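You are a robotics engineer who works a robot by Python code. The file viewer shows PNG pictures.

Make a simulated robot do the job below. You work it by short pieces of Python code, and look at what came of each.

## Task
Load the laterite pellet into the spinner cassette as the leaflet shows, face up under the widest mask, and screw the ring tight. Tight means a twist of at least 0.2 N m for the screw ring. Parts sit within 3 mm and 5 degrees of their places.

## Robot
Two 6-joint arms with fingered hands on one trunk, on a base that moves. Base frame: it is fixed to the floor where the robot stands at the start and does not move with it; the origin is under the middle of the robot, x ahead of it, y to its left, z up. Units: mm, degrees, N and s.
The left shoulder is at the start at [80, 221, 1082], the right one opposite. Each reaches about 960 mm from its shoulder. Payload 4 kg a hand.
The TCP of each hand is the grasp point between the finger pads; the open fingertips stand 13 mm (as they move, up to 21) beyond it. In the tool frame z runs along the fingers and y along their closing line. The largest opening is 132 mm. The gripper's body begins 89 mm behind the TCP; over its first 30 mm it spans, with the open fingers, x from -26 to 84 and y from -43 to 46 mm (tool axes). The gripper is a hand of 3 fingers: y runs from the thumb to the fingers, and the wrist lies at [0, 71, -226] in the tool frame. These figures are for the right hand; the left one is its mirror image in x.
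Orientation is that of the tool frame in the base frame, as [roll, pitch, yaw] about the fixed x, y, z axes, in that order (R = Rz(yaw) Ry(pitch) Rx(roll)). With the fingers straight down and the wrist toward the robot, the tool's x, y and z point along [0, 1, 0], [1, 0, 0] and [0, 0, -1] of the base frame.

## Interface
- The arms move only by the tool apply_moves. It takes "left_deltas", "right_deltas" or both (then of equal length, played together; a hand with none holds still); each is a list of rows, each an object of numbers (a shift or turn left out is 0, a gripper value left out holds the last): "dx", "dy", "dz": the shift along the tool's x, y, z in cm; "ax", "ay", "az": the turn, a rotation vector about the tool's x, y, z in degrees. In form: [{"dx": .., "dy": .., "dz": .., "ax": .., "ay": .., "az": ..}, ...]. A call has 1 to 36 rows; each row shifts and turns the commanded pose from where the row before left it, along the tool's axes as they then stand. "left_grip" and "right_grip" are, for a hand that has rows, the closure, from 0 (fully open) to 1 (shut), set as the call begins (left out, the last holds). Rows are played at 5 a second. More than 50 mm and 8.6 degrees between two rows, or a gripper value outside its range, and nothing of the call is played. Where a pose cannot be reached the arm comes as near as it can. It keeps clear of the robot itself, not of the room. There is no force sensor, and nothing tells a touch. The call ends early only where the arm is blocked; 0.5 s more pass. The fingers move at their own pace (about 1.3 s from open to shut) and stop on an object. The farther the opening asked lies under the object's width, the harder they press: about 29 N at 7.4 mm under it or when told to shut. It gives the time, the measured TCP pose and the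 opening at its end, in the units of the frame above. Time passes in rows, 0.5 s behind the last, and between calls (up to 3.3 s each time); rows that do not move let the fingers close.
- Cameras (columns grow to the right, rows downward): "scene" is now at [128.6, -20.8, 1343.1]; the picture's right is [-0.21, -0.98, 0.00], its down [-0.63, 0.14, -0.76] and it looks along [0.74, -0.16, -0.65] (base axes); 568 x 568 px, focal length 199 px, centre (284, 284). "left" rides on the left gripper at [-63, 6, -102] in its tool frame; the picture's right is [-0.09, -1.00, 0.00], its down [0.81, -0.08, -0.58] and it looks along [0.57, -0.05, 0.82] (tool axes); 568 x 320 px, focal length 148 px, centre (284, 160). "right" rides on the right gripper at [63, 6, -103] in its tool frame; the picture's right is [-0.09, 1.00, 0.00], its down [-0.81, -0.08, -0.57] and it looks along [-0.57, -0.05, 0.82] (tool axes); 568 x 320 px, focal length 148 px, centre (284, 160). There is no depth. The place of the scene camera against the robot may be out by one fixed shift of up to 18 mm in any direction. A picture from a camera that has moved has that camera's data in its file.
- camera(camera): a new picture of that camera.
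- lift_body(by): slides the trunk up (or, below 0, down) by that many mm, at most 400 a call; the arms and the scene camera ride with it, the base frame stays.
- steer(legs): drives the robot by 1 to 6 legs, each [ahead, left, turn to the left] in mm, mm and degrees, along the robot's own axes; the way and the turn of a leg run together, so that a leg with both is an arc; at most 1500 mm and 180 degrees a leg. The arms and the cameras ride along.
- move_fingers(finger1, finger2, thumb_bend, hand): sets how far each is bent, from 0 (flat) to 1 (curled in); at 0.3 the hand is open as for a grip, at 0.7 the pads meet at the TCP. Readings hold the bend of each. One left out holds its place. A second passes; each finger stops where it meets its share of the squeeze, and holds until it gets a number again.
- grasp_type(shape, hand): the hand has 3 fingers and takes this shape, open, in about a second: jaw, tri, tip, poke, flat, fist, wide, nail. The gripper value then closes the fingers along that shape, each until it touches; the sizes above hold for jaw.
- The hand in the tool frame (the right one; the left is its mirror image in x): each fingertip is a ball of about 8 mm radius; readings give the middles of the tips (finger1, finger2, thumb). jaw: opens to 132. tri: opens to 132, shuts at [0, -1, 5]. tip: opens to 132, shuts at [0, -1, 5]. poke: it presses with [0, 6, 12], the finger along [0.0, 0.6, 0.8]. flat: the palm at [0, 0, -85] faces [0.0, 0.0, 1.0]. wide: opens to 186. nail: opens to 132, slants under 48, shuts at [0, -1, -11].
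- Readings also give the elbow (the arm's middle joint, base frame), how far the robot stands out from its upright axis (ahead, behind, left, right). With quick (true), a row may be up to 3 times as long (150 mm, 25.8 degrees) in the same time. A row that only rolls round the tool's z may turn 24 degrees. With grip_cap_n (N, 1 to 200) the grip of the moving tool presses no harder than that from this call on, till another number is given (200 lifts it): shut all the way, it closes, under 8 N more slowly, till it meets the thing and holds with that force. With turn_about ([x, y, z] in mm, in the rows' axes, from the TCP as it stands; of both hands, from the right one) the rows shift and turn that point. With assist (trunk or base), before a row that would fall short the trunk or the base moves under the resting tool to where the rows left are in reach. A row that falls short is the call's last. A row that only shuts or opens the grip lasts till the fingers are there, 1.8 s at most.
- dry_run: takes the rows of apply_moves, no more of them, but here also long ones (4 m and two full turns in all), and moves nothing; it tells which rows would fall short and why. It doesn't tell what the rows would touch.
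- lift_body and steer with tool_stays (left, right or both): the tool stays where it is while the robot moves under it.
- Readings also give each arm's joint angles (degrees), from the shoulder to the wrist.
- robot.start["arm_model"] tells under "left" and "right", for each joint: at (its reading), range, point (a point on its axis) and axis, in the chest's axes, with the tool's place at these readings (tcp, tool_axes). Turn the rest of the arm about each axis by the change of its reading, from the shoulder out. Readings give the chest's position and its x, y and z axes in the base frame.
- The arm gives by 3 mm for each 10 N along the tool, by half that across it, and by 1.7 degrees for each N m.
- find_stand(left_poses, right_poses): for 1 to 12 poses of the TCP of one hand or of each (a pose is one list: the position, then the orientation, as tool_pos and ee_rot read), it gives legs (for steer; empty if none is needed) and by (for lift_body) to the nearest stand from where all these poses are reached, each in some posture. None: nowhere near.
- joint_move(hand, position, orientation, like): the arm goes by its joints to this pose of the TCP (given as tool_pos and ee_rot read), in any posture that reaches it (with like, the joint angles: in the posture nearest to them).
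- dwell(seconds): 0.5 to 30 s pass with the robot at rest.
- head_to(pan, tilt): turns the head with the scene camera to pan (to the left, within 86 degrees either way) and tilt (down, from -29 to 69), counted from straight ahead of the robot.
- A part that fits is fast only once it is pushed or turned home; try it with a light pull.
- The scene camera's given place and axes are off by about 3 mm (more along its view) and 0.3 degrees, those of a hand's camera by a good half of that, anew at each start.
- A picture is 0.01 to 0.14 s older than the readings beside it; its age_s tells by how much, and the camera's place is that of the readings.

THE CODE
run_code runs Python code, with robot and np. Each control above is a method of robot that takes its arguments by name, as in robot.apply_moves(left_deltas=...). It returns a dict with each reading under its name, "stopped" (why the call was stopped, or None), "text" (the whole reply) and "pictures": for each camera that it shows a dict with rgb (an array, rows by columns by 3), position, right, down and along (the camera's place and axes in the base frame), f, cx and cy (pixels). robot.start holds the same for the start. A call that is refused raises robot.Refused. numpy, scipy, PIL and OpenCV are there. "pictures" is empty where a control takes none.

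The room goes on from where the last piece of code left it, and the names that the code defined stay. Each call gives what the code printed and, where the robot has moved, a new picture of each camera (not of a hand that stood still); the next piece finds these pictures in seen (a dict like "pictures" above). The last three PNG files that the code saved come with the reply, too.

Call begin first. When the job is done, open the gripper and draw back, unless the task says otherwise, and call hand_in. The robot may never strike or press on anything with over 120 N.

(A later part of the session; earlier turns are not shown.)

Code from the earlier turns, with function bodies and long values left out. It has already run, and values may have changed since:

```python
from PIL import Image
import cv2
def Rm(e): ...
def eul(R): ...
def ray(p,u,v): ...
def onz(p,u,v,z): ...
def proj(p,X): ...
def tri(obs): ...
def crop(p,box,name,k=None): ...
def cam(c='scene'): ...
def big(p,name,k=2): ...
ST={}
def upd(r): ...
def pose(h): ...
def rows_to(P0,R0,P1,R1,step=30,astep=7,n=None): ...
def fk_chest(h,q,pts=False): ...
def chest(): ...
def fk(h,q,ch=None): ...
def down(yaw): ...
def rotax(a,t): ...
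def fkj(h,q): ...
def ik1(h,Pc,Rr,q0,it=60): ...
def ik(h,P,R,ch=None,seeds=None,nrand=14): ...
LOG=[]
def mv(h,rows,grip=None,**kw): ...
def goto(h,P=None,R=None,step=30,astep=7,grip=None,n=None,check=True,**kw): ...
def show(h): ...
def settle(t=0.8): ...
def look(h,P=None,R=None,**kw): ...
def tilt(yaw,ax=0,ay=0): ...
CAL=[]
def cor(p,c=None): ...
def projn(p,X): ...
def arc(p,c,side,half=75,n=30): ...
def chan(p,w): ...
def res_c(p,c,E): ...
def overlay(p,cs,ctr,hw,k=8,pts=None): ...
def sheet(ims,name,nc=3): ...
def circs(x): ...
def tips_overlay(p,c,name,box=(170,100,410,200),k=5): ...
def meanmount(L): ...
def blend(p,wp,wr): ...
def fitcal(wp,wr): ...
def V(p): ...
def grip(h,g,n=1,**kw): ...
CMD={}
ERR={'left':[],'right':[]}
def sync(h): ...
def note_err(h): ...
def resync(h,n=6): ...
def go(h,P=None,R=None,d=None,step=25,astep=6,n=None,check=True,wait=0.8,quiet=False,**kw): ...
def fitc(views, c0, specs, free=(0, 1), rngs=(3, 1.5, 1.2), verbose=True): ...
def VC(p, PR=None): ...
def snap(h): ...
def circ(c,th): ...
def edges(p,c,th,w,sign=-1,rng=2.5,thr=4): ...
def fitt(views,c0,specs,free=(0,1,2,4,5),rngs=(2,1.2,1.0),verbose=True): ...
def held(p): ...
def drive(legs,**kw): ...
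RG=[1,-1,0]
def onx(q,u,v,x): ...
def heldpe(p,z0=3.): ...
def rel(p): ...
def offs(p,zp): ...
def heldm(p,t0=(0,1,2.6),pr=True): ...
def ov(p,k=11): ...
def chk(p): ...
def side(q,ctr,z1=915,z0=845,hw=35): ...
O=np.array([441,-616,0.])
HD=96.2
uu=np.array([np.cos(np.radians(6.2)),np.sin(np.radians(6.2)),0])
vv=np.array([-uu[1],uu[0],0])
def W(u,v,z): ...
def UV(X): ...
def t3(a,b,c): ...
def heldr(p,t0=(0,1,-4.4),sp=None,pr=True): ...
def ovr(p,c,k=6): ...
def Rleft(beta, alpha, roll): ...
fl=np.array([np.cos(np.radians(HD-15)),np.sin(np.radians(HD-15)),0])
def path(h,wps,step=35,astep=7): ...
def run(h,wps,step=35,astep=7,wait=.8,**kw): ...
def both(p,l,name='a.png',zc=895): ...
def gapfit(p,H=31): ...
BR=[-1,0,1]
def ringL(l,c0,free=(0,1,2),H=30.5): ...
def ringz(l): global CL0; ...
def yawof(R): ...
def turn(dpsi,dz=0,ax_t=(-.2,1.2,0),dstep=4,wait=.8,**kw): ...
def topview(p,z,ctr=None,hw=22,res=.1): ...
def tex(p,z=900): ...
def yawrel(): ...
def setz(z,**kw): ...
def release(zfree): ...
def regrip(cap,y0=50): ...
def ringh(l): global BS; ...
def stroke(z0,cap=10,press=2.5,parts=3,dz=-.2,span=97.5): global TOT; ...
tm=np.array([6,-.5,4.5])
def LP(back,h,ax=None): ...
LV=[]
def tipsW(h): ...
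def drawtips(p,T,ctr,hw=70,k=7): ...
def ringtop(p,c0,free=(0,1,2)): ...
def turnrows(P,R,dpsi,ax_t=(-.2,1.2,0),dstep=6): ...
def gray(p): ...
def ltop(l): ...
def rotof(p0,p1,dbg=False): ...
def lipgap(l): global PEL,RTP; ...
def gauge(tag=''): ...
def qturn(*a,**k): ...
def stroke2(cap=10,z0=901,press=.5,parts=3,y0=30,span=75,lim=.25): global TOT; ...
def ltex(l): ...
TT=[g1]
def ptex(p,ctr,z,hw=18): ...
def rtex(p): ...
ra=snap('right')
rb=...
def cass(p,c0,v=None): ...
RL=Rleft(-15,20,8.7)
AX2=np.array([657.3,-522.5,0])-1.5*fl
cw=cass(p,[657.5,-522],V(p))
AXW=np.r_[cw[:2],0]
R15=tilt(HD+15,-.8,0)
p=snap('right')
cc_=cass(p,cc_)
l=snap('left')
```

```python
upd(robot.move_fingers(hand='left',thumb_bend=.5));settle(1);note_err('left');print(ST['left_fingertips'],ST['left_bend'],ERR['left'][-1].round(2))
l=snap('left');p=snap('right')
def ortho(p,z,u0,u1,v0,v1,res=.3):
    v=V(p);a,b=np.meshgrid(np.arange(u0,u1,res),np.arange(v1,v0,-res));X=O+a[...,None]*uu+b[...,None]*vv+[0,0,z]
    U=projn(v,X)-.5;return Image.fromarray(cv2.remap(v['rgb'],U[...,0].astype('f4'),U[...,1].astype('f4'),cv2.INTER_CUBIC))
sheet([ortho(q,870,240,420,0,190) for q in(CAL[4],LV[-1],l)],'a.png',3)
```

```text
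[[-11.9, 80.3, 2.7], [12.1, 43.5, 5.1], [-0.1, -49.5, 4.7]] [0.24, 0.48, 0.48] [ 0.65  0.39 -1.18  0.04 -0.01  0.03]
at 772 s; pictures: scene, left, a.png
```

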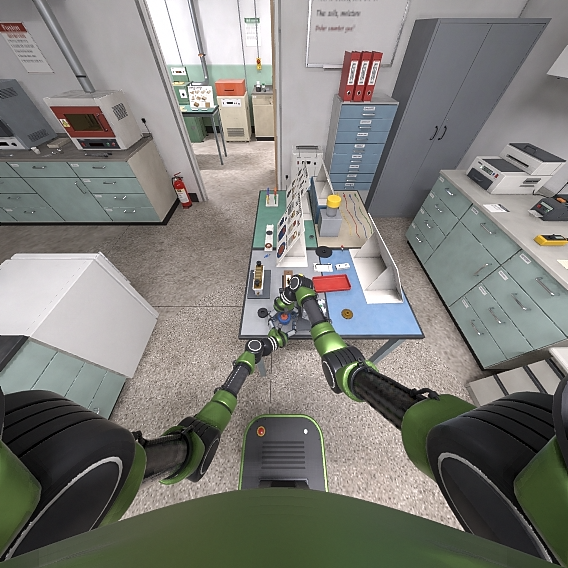

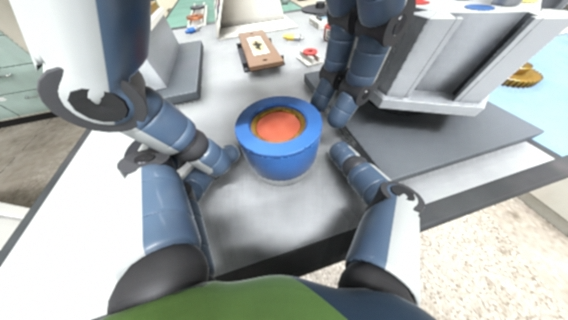

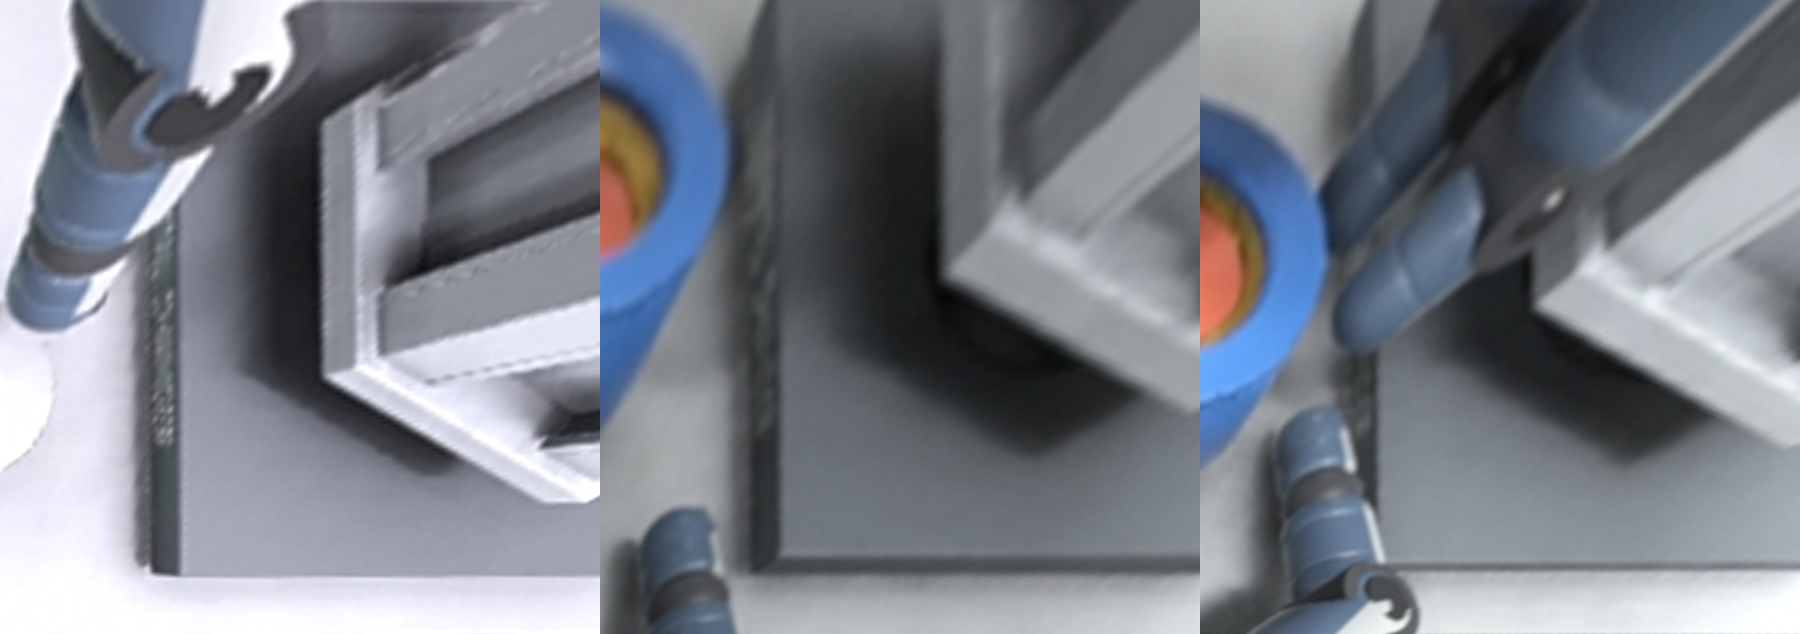

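```python
go('right',d=[1.1,.2,-.5],step=2,quiet=True)
grip('right',1,1,grip_cap_n=20);grip('right',1,5);print(ST['right_finger_gap'],ST['right_fingertips'])
def go2(dl,dr,n):
    rl=rows_to(*CMD['left'],CMD['left'][0]+dl,CMD['left'][1],n=n);rr=rows_to(*CMD['right'],CMD['right'][0]+dr,CMD['right'][1],n=n)
    r=upd(robot.apply_moves(left_deltas=rl,right_deltas=rr))
    if r['stopped']: sync('left');sync('right');raise Exception(r['stopped'])
    CMD['left']=(CMD['left'][0]+dl,CMD['left'][1]);CMD['right']=(CMD['right'][0]+dr,CMD['right'][1]);settle();note_err('left');note_err('right');print(ERR['left'][-1].round(1),ERR['right'][-1].round(1))
go2(np.array([0,0,3.]),np.array([0,0,8.]),4);l=snap('left');i1=overlay(VC(l),[],AXW+[0,0,890],70,5)
go2(np.array([0,0,14.])-15*uu,np.array([0,0,14.])-15*uu,7);l=snap('left');p=snap('right')
ctr=CMD['right'][0]+CMD['right'][1]@[-.2,1.2,0]
AXW=np.r_[ctr[:2],0]
sheet([i1.resize((840,840)),drawtips(l,tipsW('left'),AXW+[0,0,905],70,6),drawtips(p,tipsW('left'),AXW+[0,0,895],70,6)],'a.png',3);print(tipsW('left').round(1),ctr)
```

```text
51.7 [[12.0, 34.2, 5.4], [-12.3, 33.6, 4.3], [-0.4, -33.0, 3.0]]
[ 0.1 -0.  -1.1 -0.   0.1 -0.1] [ 0.9  0.2  1.5 -0.2 -0.2 -0.4]
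[-1.7 -0.9 -1.3 -0.   0.1 -0.1] [ 0.2  0.2  0.8 -0.2 -0.2 -0.2]
[[ 568.3 -505.1  920.9]
 [ 598.4 -518.   891.9]
 [ 690.9 -533.4  890.1]] [ 641.88126476 -524.43321948  923.51675462]
at 783 s; pictures: scene, right, left
```

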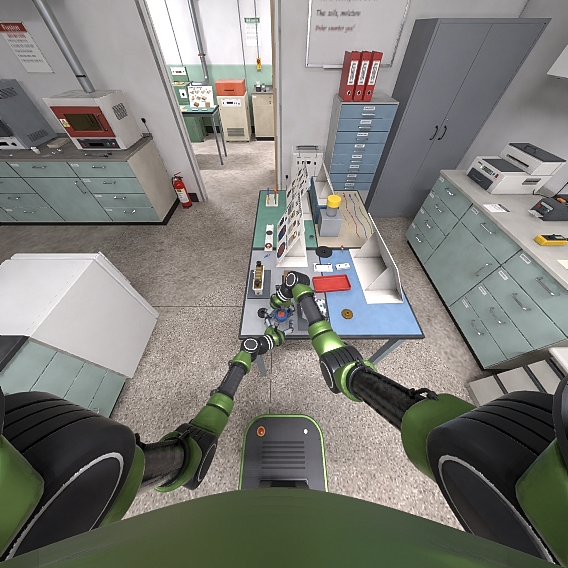

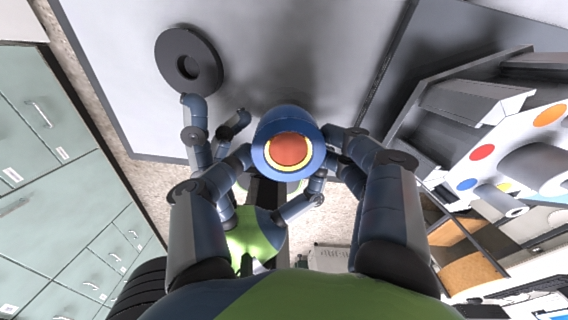

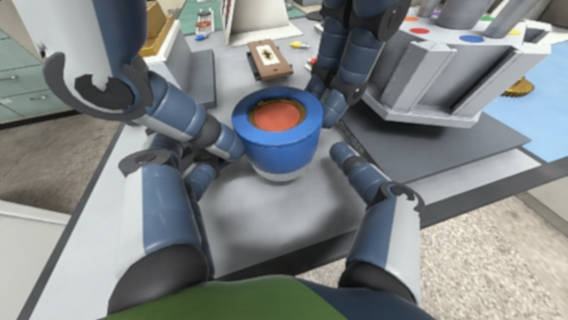

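```python
def ringinleft(l,c0):
    v=VC(l);c=fitt([v],[*c0,30],[(0,29.7,'far',55,BR,-1,6),(0,19.8,'near',80,BR,1,8),(-3,19.3,'far',70,BR,1,8)],free=(0,1,2),rngs=(6,3,1.5,1),verbose=False)
    P,R=l['cmd'];mid=P+R@tm;d=c[:3]-mid;print('ring top rel. tips: along',(d@fl).round(2),'right',(d@np.cross(fl,[0,0,1])).round(2),'up',d[2].round(2));return c
Ll=[q for q in LOG if q['h']=='left']
ref=Ll[-5];print(ref['cmd'][0])
ims=[]
for q,c0 in((TT[0],[645,-516,907]),(ref,[653,-518,907]),(l,[639,-520,929])):
    c=ringinleft(q,c0);ims.append(overlay(VC(q),[[*c[:3],29.7],[*c[:3],19.8],[c[0],c[1],c[2]-31,30],[c[0],c[1],c[2]-46.5,28]],c[:3]-[0,0,15],65,5))
sheet(ims,'a.png',3)
```

```text
[ 657.14634576 -526.19422078  876.58344245]
ring top rel. tips: along 5.14 right -4.81 up 37.83
ring top rel. tips: along 4.81 right -4.28 up 38.04
ring top rel. tips: along 7.75 right -3.29 up 38.94
at 783 s; pictures: a.png
```

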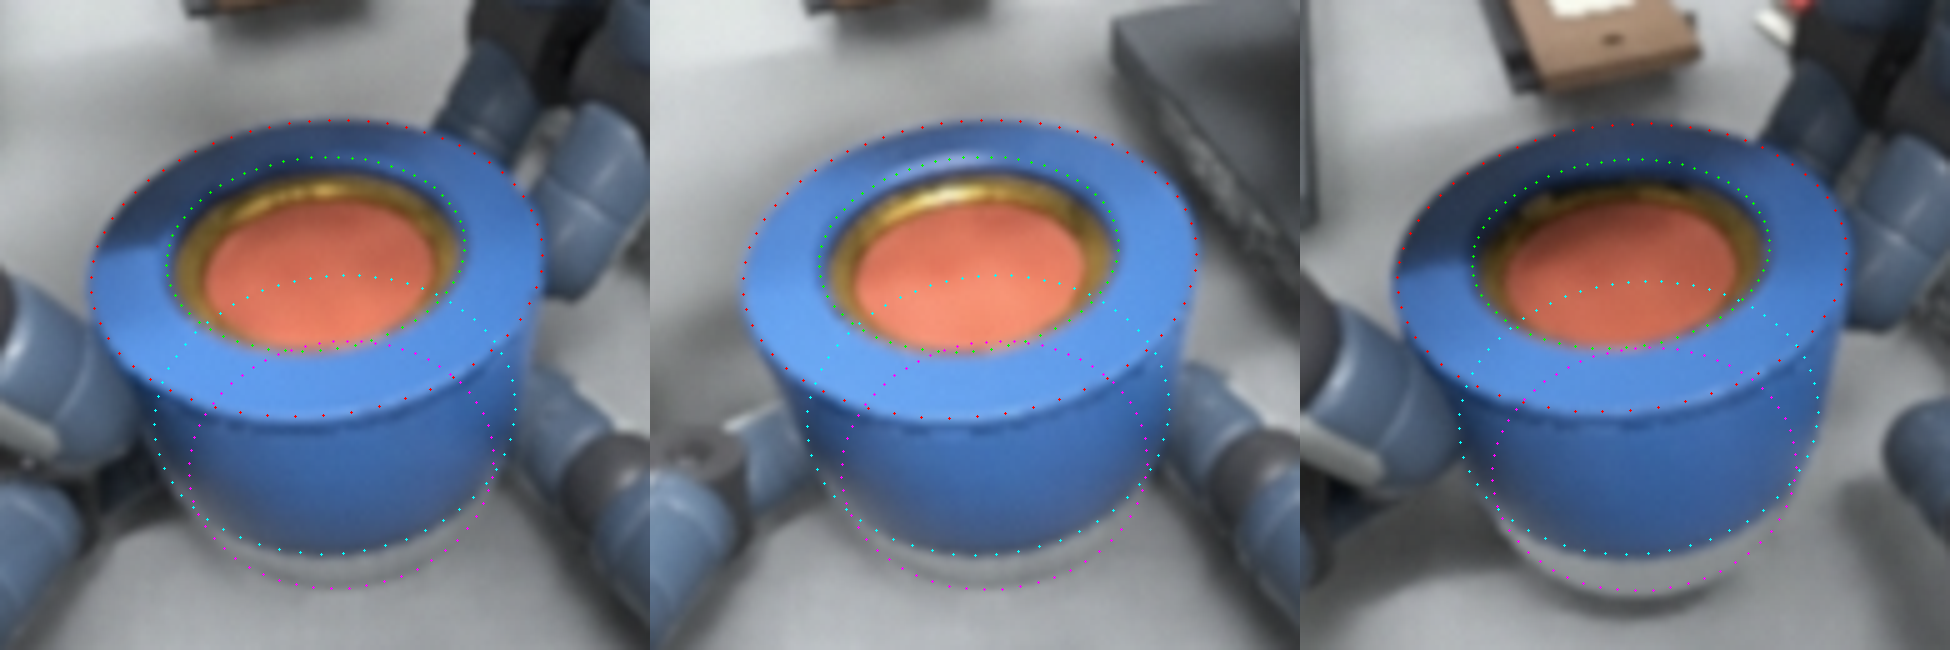

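```python
Lr=[q for q in LOG if q['h']=='right']
def meas(q):
    P,R=q['cmd'];v=VC(q)
    a=fitt([v],[*(P+R@[-.2,1.2,-4.5]),29.8],[(0,29.8,'far',60,BR,-1,4),(-3,19.3,'far',75,BR,1,8),(0,19.8,'near',50,BR,1,8)],free=(0,1,2),rngs=(4,2,1),verbose=False)
    b=fitt([v],[a[0],a[1],a[2]-6.5,16],[(0,None,'far',80,RG,-1,5)],free=(2,),rngs=(3,1.5,1),verbose=False)
    print('ring in tool',(R.T@(a[:3]-P)).round(2),'pellet below ring top',(a[2]-b[2]).round(2));return overlay(v,[],a[:3],42,7)
sheet([meas(q) for q in(ra,rb,Lr[-3],Lr[-2],Lr[-1])],'a.png',3)
crop(l,(220,75,340,195),'b.png',9)
```

```text
ring in tool [-1.28  1.79 -4.4 ] pellet below ring top 6.64
ring in tool [-2.01  2.54 -4.  ] pellet below ring top 7.44
ring in tool [ 1.03  2.28 -5.25] pellet below ring top 5.56
ring in tool [ 1.24  0.83 -4.72] pellet below ring top 6.82
ring in tool [ 2.28  1.87 -6.96] pellet below ring top 5.58
at 783 s; pictures: a.png, b.png
```

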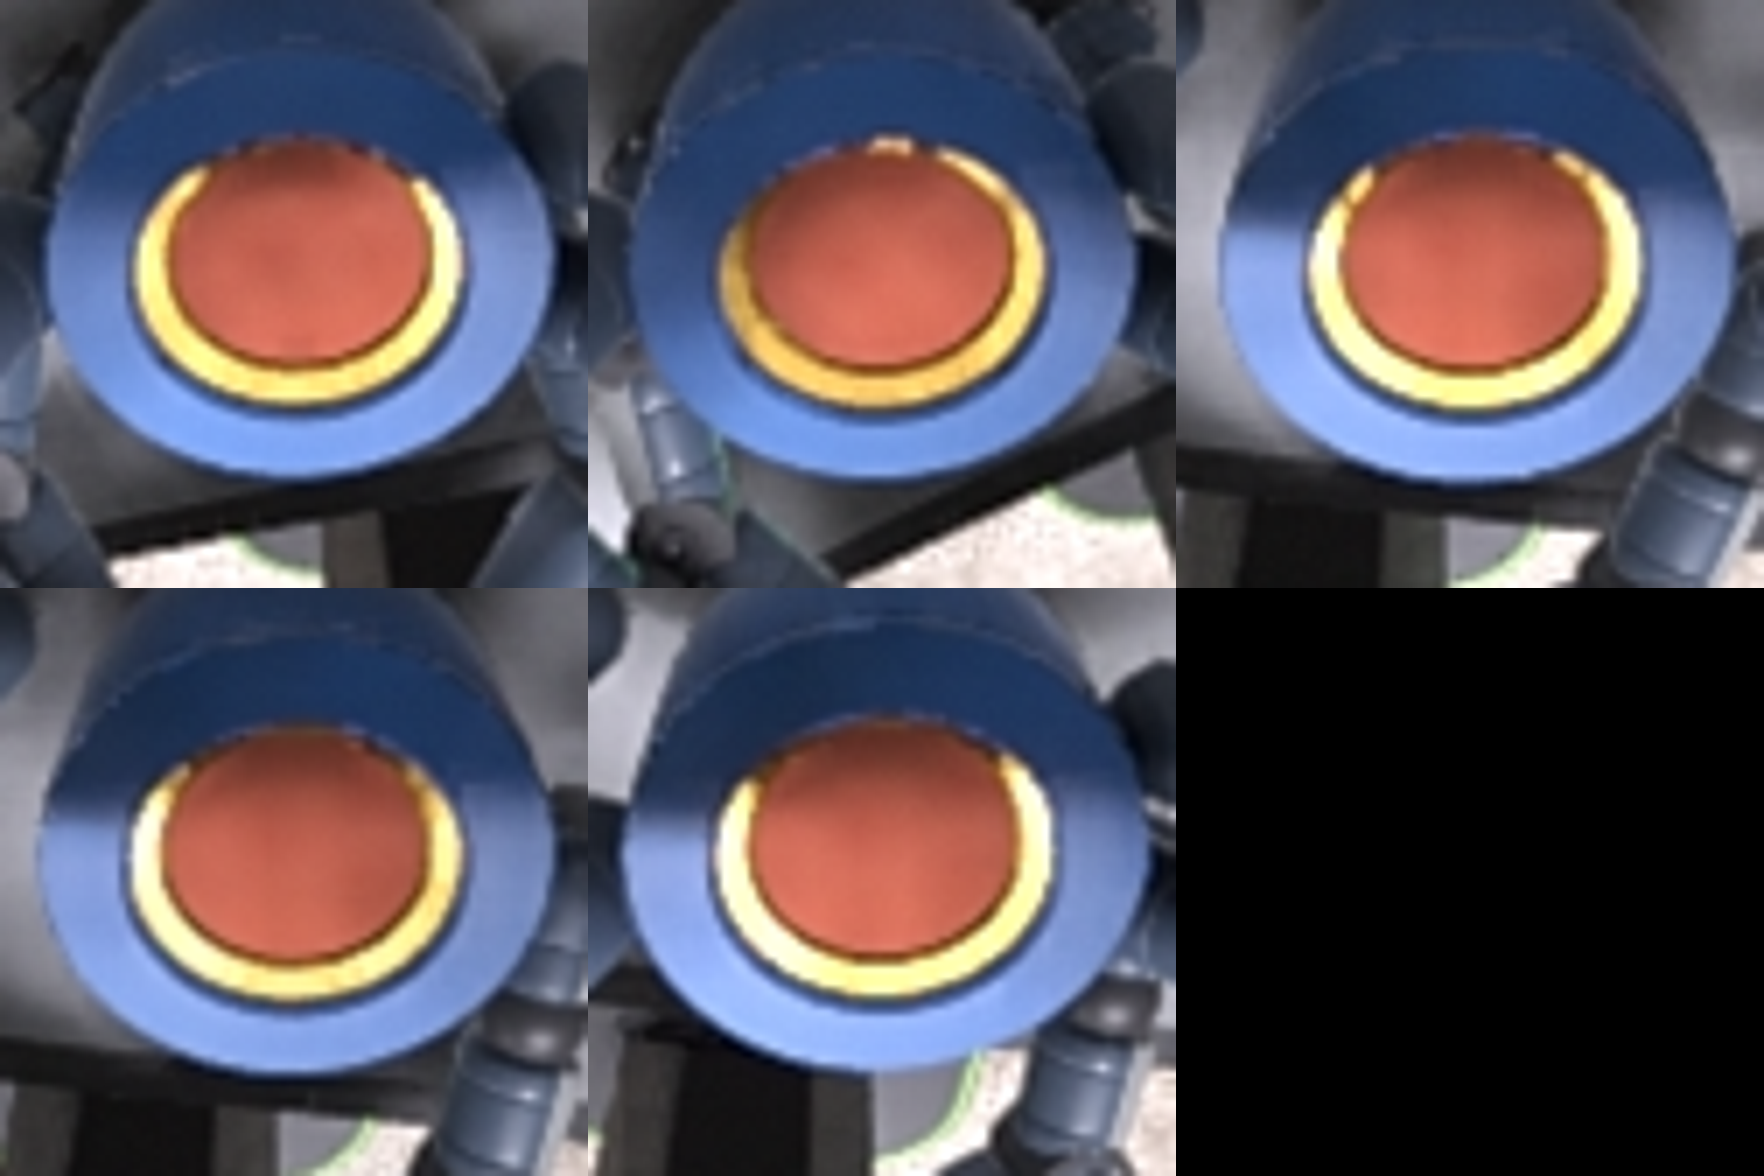

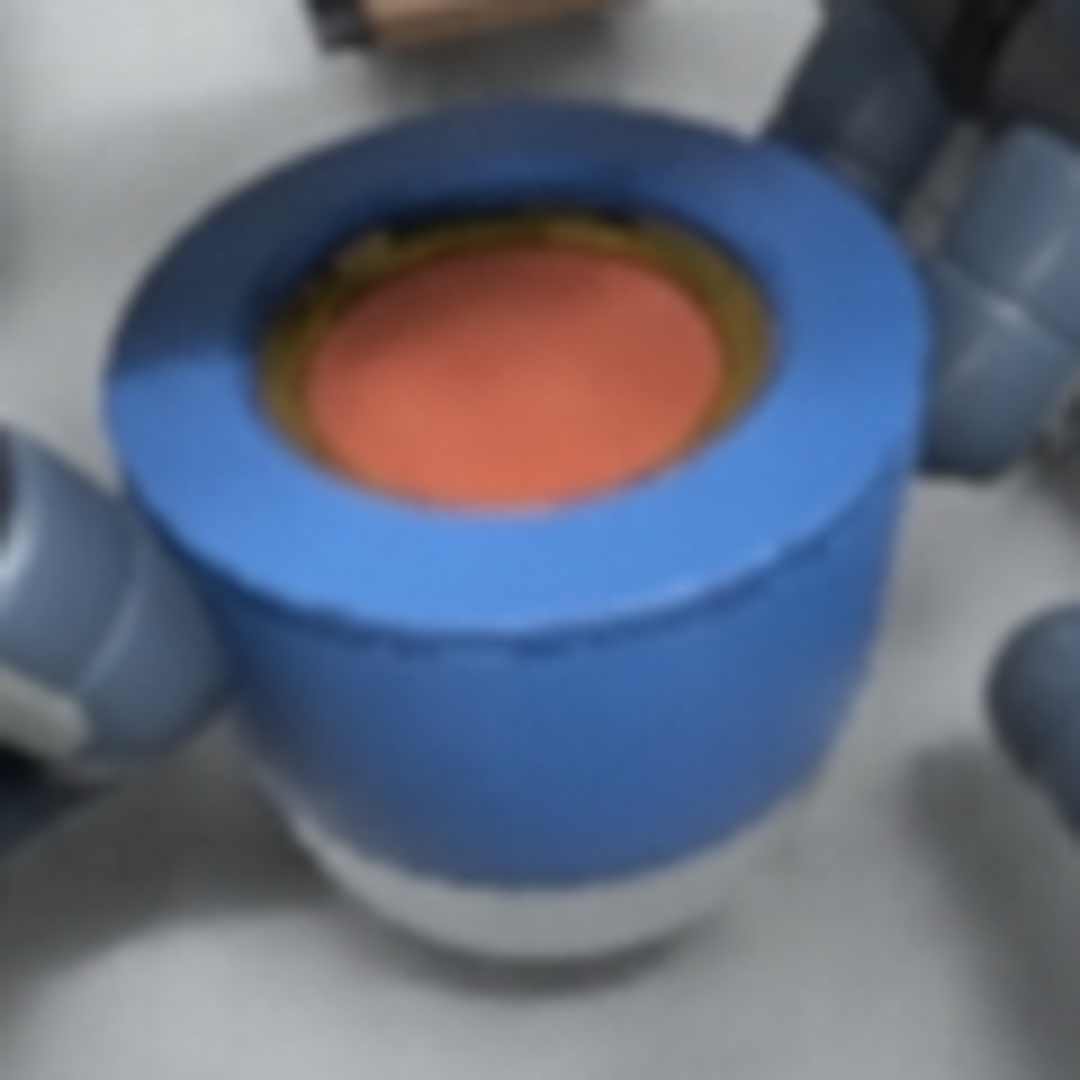

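```python
rt=np.cross(fl,[0,0,1])
go('left',d=1.2*fl+1.0*rt+[0,0,-4.3],step=2,grip_cap_n=32)
upd(robot.move_fingers(hand='left',finger2=.505,thumb_bend=.525));settle(1);print(ST['left_fingertips'],ST['left_bend'])
l=snap('left');c=ringinleft(l,[639,-520,929])
upd(robot.move_fingers(hand='left',finger2=.64,thumb_bend=.64));settle(1.5);note_err('left');note_err('right');print(ST['left_fingertips'],ST['left_bend'],ERR['left'][-1].round(1),ERR['right'][-1].round(1))
l2=snap('left');c=ringinleft(l2,[639,-520,929]);p=snap('right')
sheet([drawtips(q,tipsW('left'),AXW+[0,0,905],70,5) for q in(l,l2,p)],'a.png',3)
```

```text
left [ 643.4 -526.8  894.4] err [-0.21  0.38  0.12 -0.06  0.01 -0.16] gap 113.6 q [-17.0, -5.0, 0.0, 76.0, 80.0, -38.0, 2.0]
[[-12.8, 79.4, 2.9], [11.6, 41.4, 5.6], [-0.3, -38.8, 4.3]] [0.25, 0.5, 0.52]
ring top rel. tips: along 5.98 right -4.32 up 42.08
[[-12.8, 79.4, 2.9], [12.3, 38.4, 7.7], [-0.6, -25.6, 6.7]] [0.25, 0.51, 0.63] [ 1.8 -0.9 -0.1 -0.   0.1 -0.3] [-1.3  1.6  1.2  0.2  0.2 -0.2]
ring top rel. tips: along 1.24 right -7.22 up 46.5
at 789 s; pictures: scene, left
```

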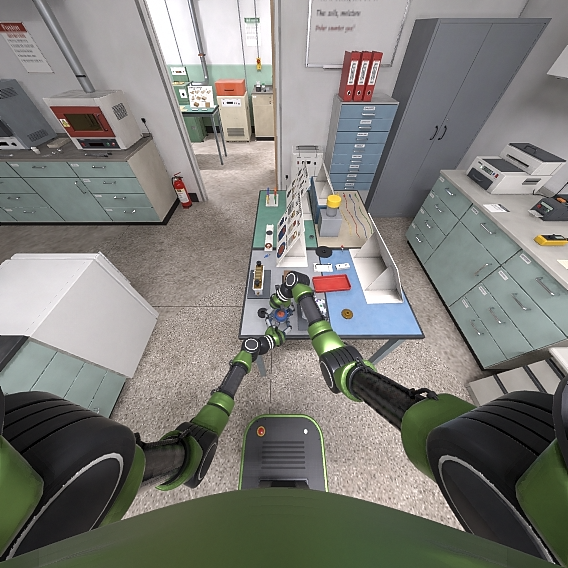

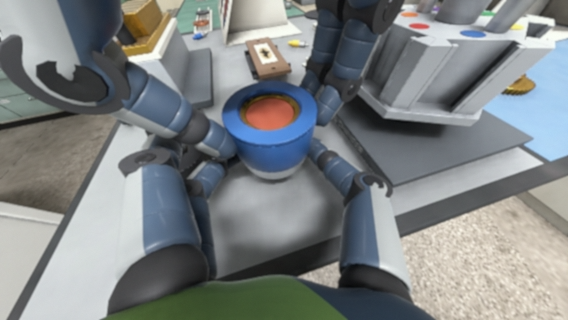

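```python
sheet([drawtips(q,tipsW('left'),AXW+[0,0,905],70,5) for q in(l,l2,p,Lr[-1])],'a.png',2)
print(ST['right_fingertips'],ST['right_finger_gap'])
```

```text
[[12.0, 34.2, 5.4], [-12.3, 33.6, 4.3], [0.5, -34.2, 3.6]] 51.7
at 789 s; pictures: a.png
```

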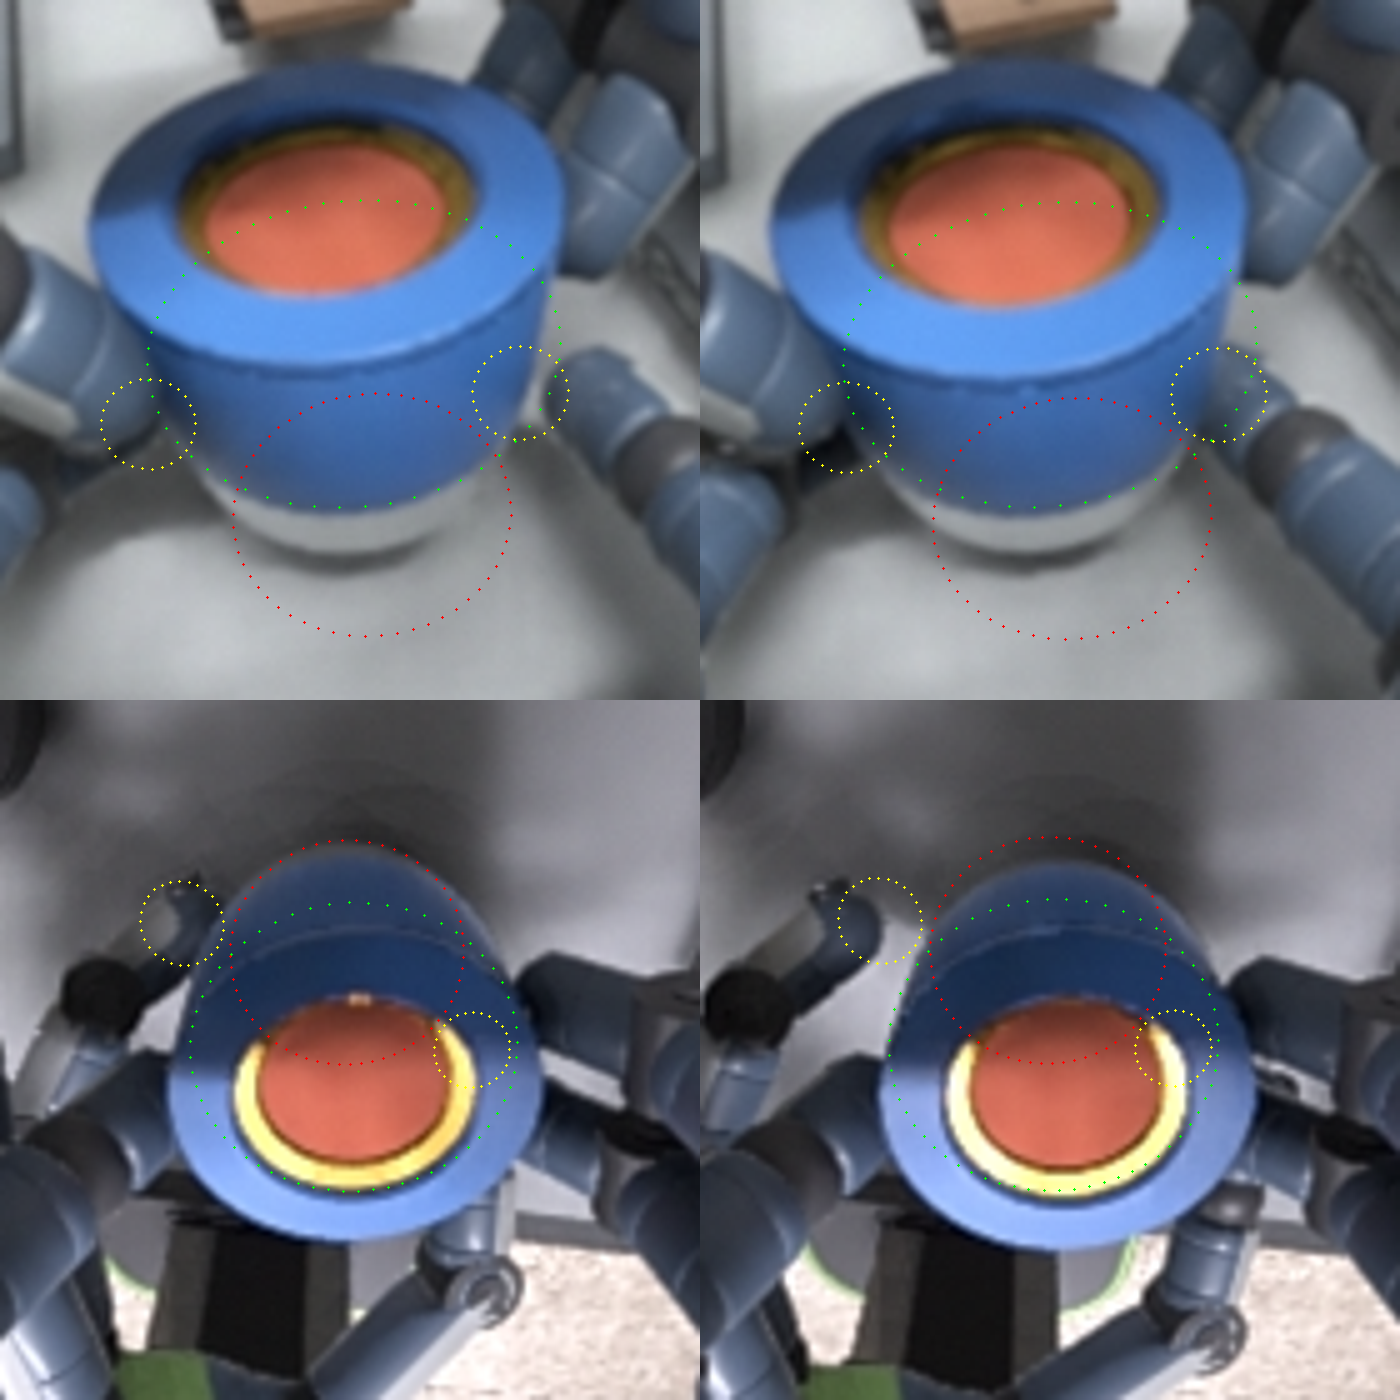

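```python
import inspect
settle(0.5)
pl=snap('left');pr=snap('right');ps=snap('scene') if False else cam('scene') if False else None
big(pl,'a.png',3);big(pr,'b.png',3)
```

```text
at 789 s; pictures: scene, a.png, b.png
```

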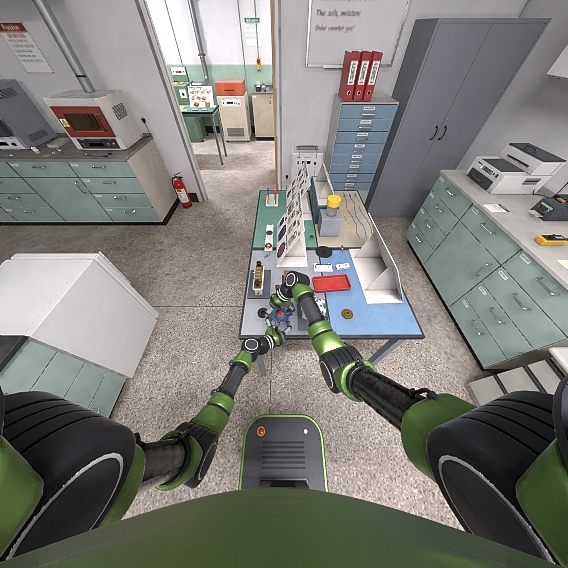

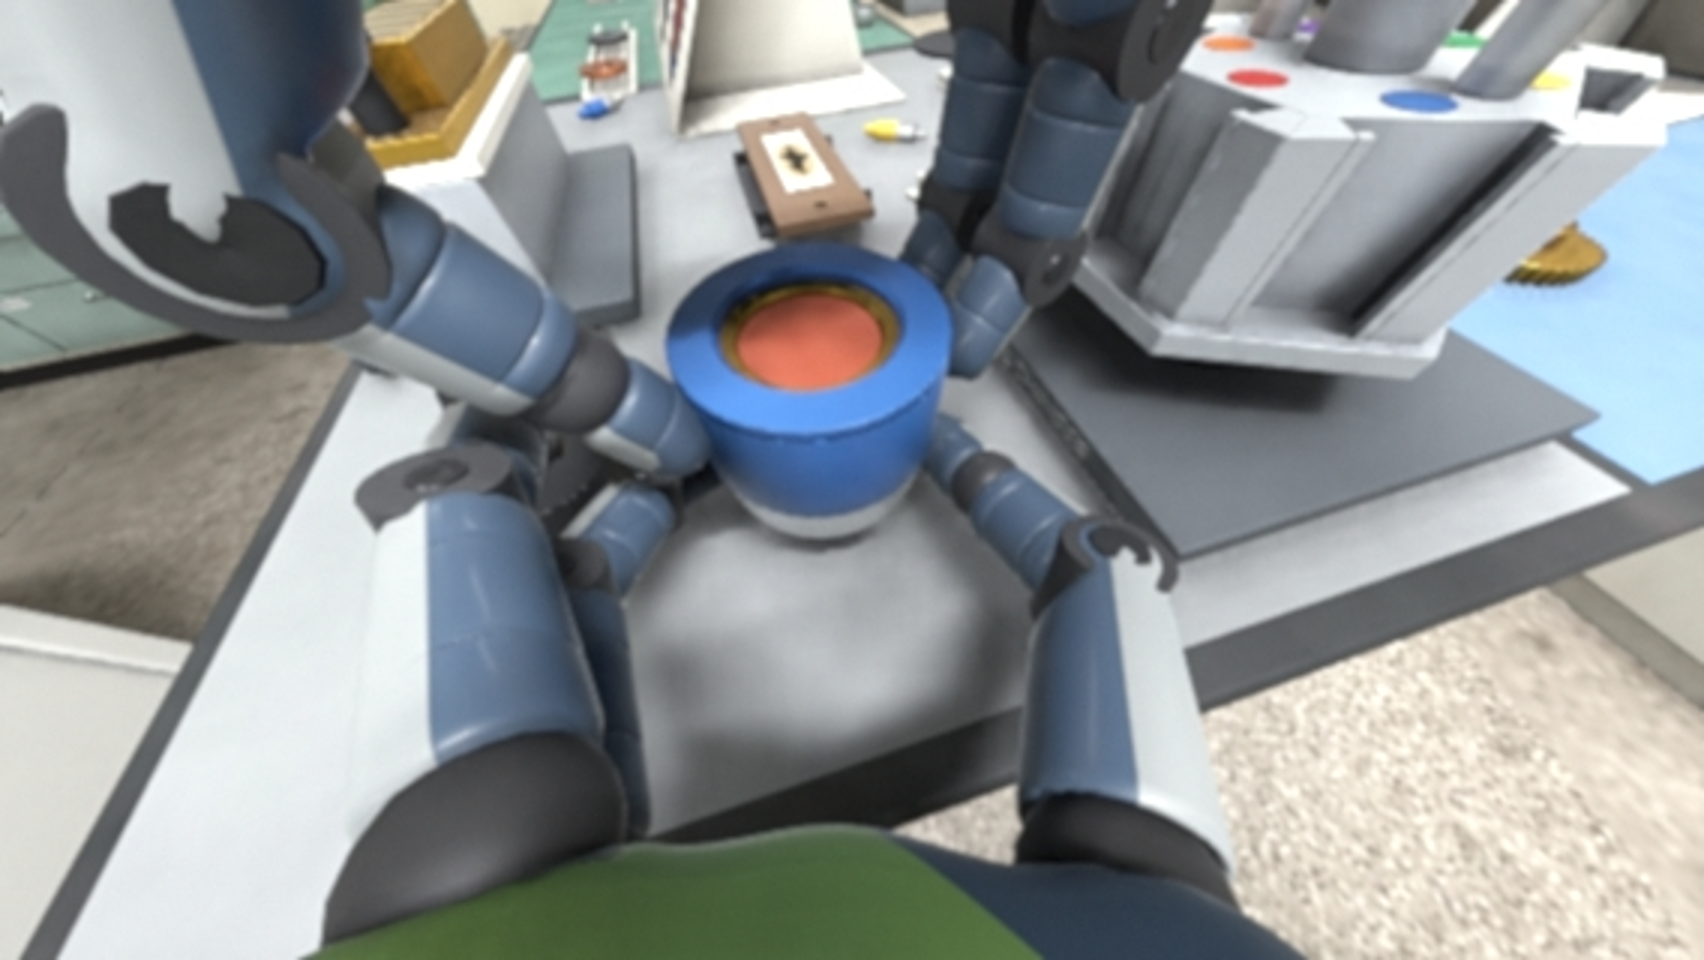

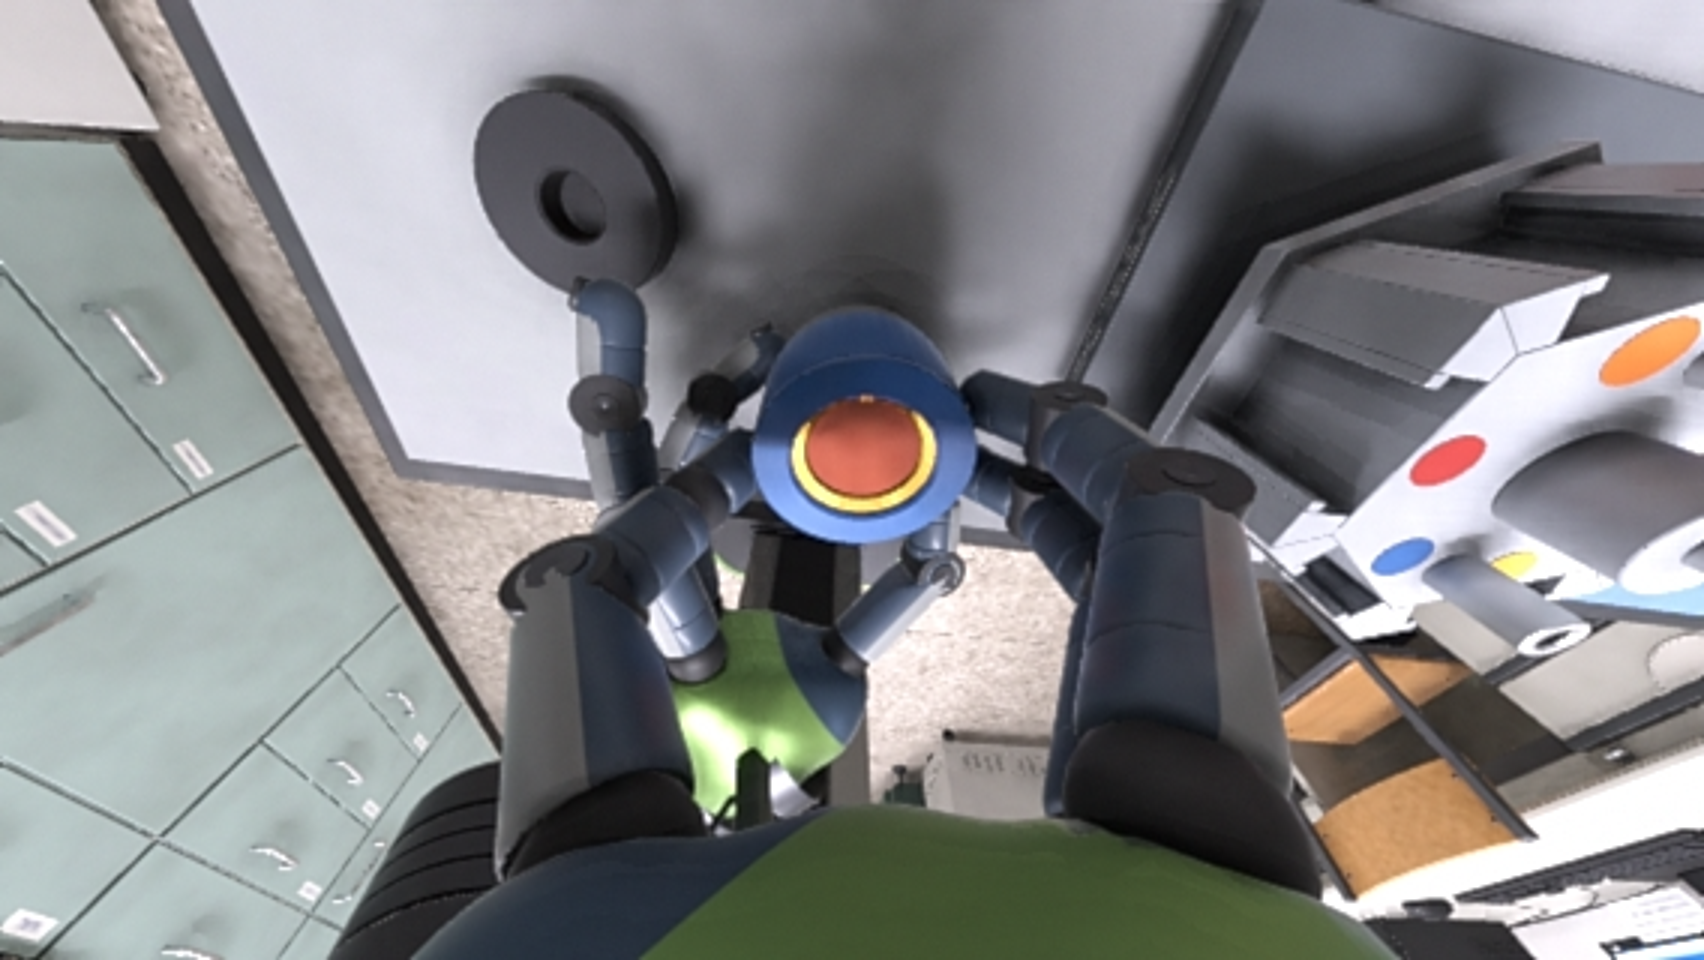

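```python
def errs(n=4):
    el=[];er=[]
    for i in range(n):
        settle(.5);note_err('left');note_err('right');el.append(ERR['left'][-1]);er.append(ERR['right'][-1])
    print('L',np.mean(el,0).round(2),'R',np.mean(er,0).round(2),ST['left_fingertips'][1:],ST['right_finger_gap'])
errs(2)
go('left',d=3*rt,quiet=True)
errs(2)
pl2=snap('left');pr2=snap('right')
print(rotof(pl,pl2))
sheet([Image.fromarray(p['rgb']).crop((164,50,404,230)).resize((960,720),Image.BICUBIC) for p in (pl,pl2,pr,pr2)],'a.png',2)
```

```text
L [ 1.69 -0.92 -0.08 -0.04  0.04 -0.17] R [-1.19  1.68  1.2   0.15  0.17 -0.2 ] [[12.3, 38.4, 7.7], [-0.6, -25.6, 6.7]] 51.7
L [ 1.08  0.39 -0.78 -0.04  0.04 -0.07] R [-0.14  1.53  0.8   0.   -0.   -0.3 ] [[12.3, 39.5, 8.1], [-0.6, -25.6, 6.7]] 51.7
(array([-0.01021839, -0.09716454,  0.11528951]), 290, np.float64(0.013892752288822807))
at 793 s; pictures: scene, a.png
```

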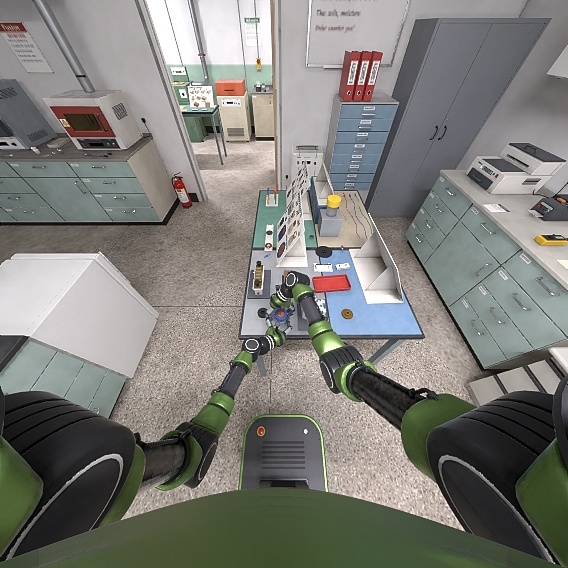

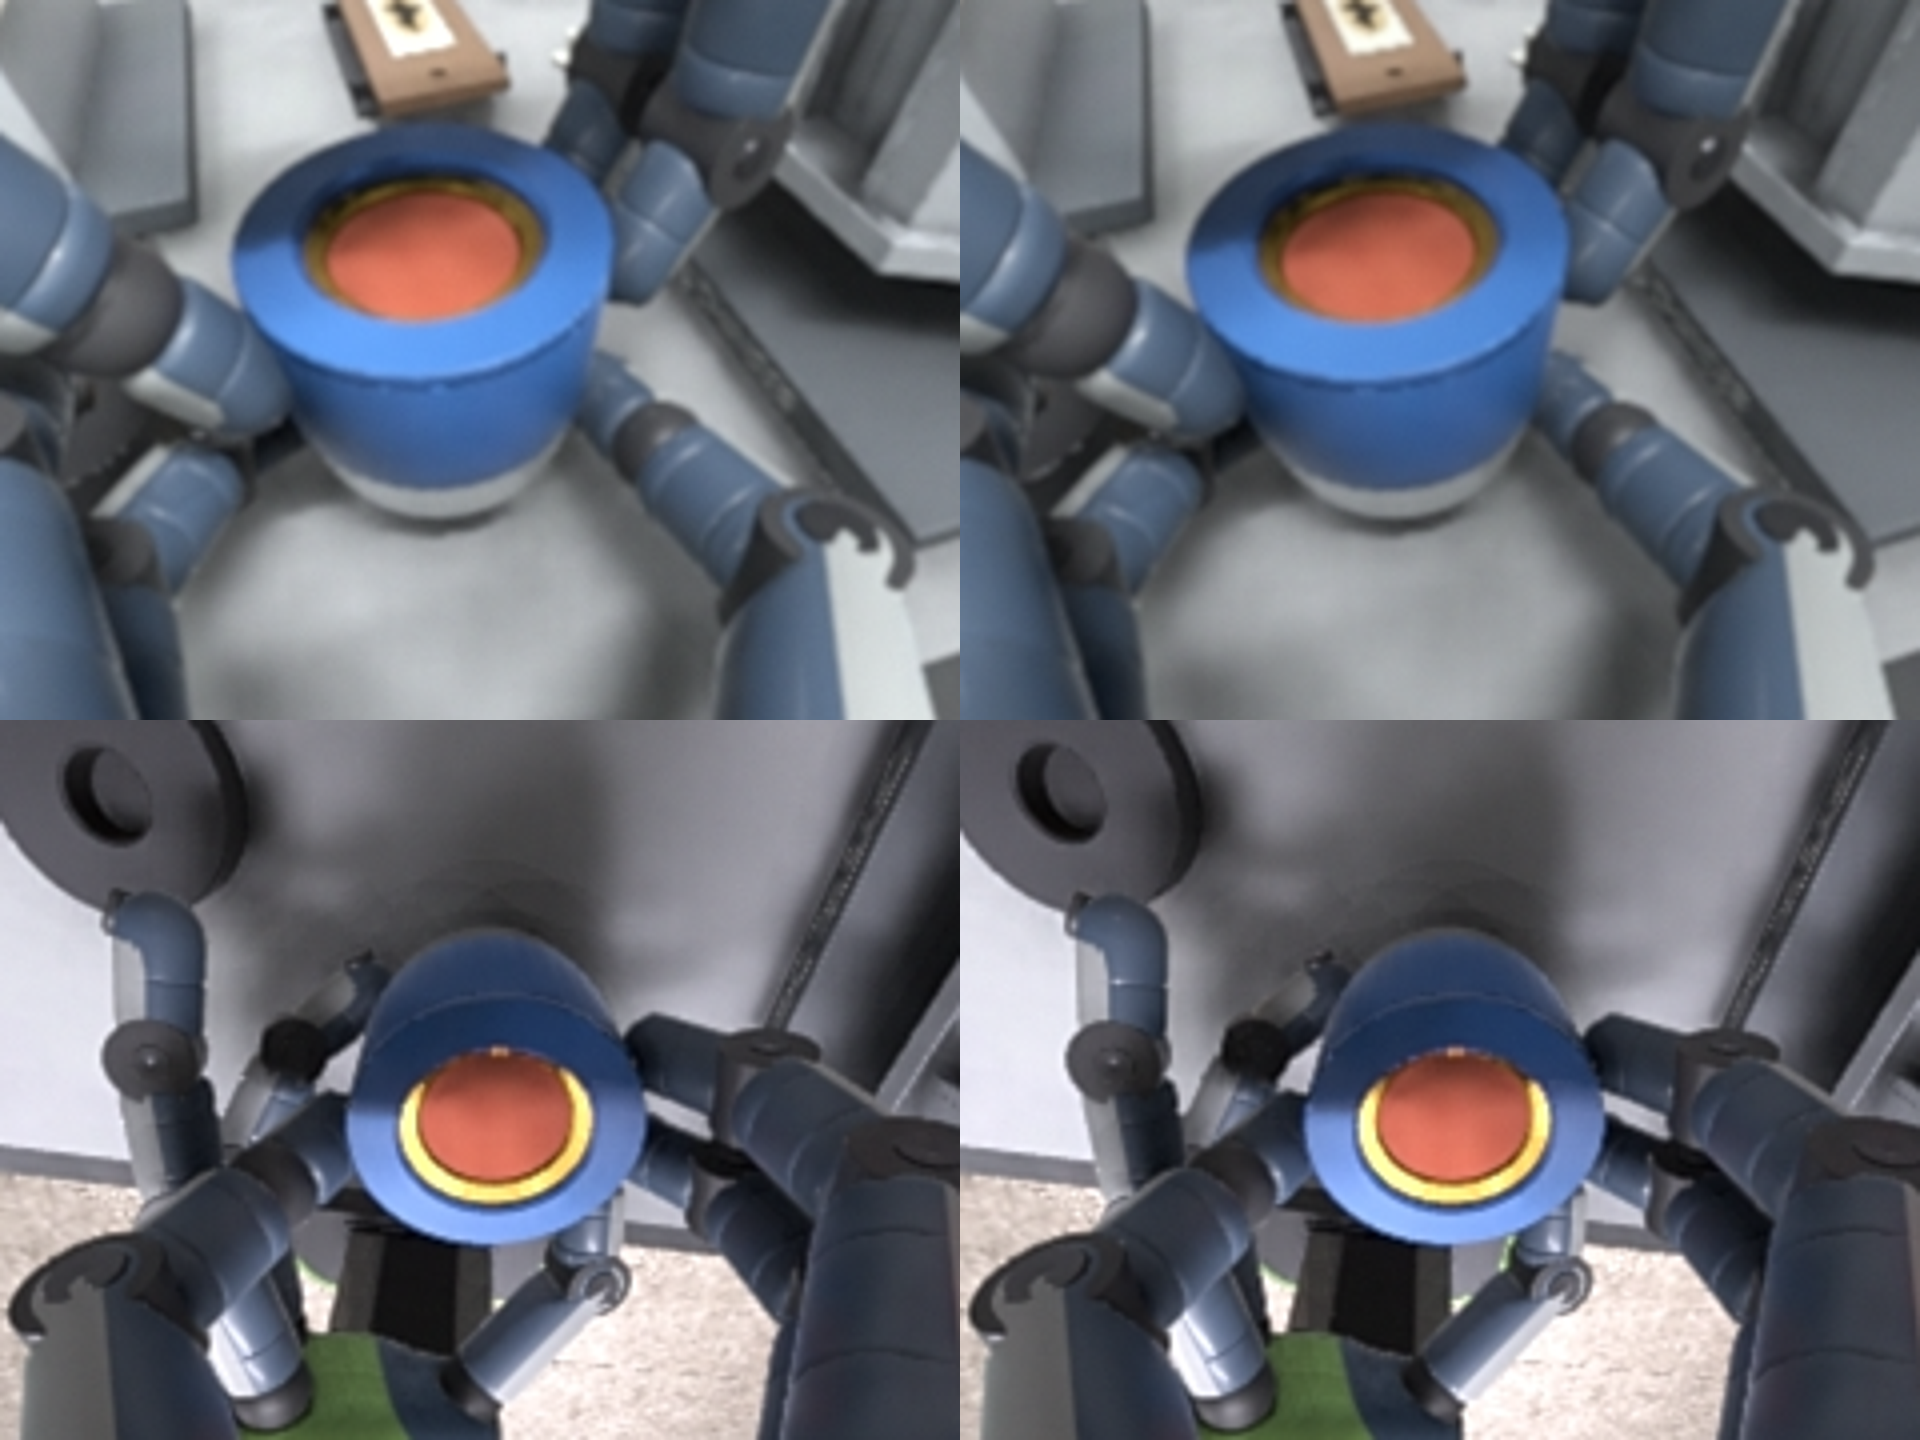

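```python
L0=snap('left');R0=snap('right')
GL=[]
def gauge2(tag=''):
    l=snap('left');r_,n,e=rotof(L0,l);l['tw']=r_;note_err('left');GL.append(l)
    print(tag,'yaw',round(yawrel(),1),'twist',r_.round(2),'n',n,'Lerr',ERR['left'][-1].round(1),'Ltips',ST['left_fingertips'][1:],'Rgap',ST['right_finger_gap'],'Rerr',ERR['right'][-1].round(1));return l
gauge2('zero')
for i in range(5):
    qturn(-2.5,0,wait=1.0)
    l=gauge2(str(i))
    if abs(l['tw'][2])>0.75: break
pr3=snap('right')
sheet([Image.fromarray(p['rgb']).crop((164,50,404,230)).resize((960,720),Image.BICUBIC) for p in (L0,GL[-1],R0,pr3)],'a.png',2)
```

```text
zero yaw 15.0 twist [ 0.  0. -0.] n 300 Lerr [ 1.1  0.5 -0.8 -0.   0.  -0.1] Ltips [[12.3, 39.5, 8.1], [-0.6, -25.6, 6.7]] Rgap 51.7 Rerr [-0.1  1.6  0.8  0.  -0.  -0.3]
0 yaw 12.5 twist [ 0.01  0.04 -0.18] n 295 Lerr [ 1.2  0.6 -0.8 -0.   0.  -0.3] Ltips [[12.3, 39.5, 8.1], [-0.1, -24.9, 7.7]] Rgap 51.7 Rerr [-0.4  1.5  0.9  0.2  0.1  0.1]
1 yaw 10.0 twist [-0.    0.06 -0.39] n 283 Lerr [ 1.2  0.7 -1.1 -0.   0.  -0.5] Ltips [[12.8, 40.3, 9.2], [-0.3, -24.4, 6.2]] Rgap 51.7 Rerr [-0.8  1.8  0.7  0.1  0.2  0.4]
2 yaw 7.5 twist [-0.03  0.08 -0.46] n 271 Lerr [ 0.4 -0.3 -1.4 -0.1  0.  -0.6] Ltips [[12.8, 40.3, 9.2], [0.3, -23.5, 6.6]] Rgap 51.7 Rerr [-0.7  1.7  0.9  0.3  0.3  0.7]
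3 yaw 5.0 twist [-0.08  0.09 -0.26] n 272 Lerr [ 0.2 -0.7 -1.5 -0.1  0.2 -0.4] Ltips [[12.8, 40.3, 9.2], [0.3, -23.5, 6.6]] Rgap 51.7 Rerr [-1.5  1.   0.8  0.2  0.1  0.2]
4 yaw 2.5 twist [-0.1   0.09 -0.31] n 265 Lerr [ 0.4 -1.  -2.1 -0.3  0.1 -0.3] Ltips [[12.8, 40.3, 9.2], [0.3, -23.5, 6.6]] Rgap 51.7 Rerr [-0.1  3.4  0.5  0.2  0.1  0.3]
at 801 s; pictures: scene, right, a.png
```

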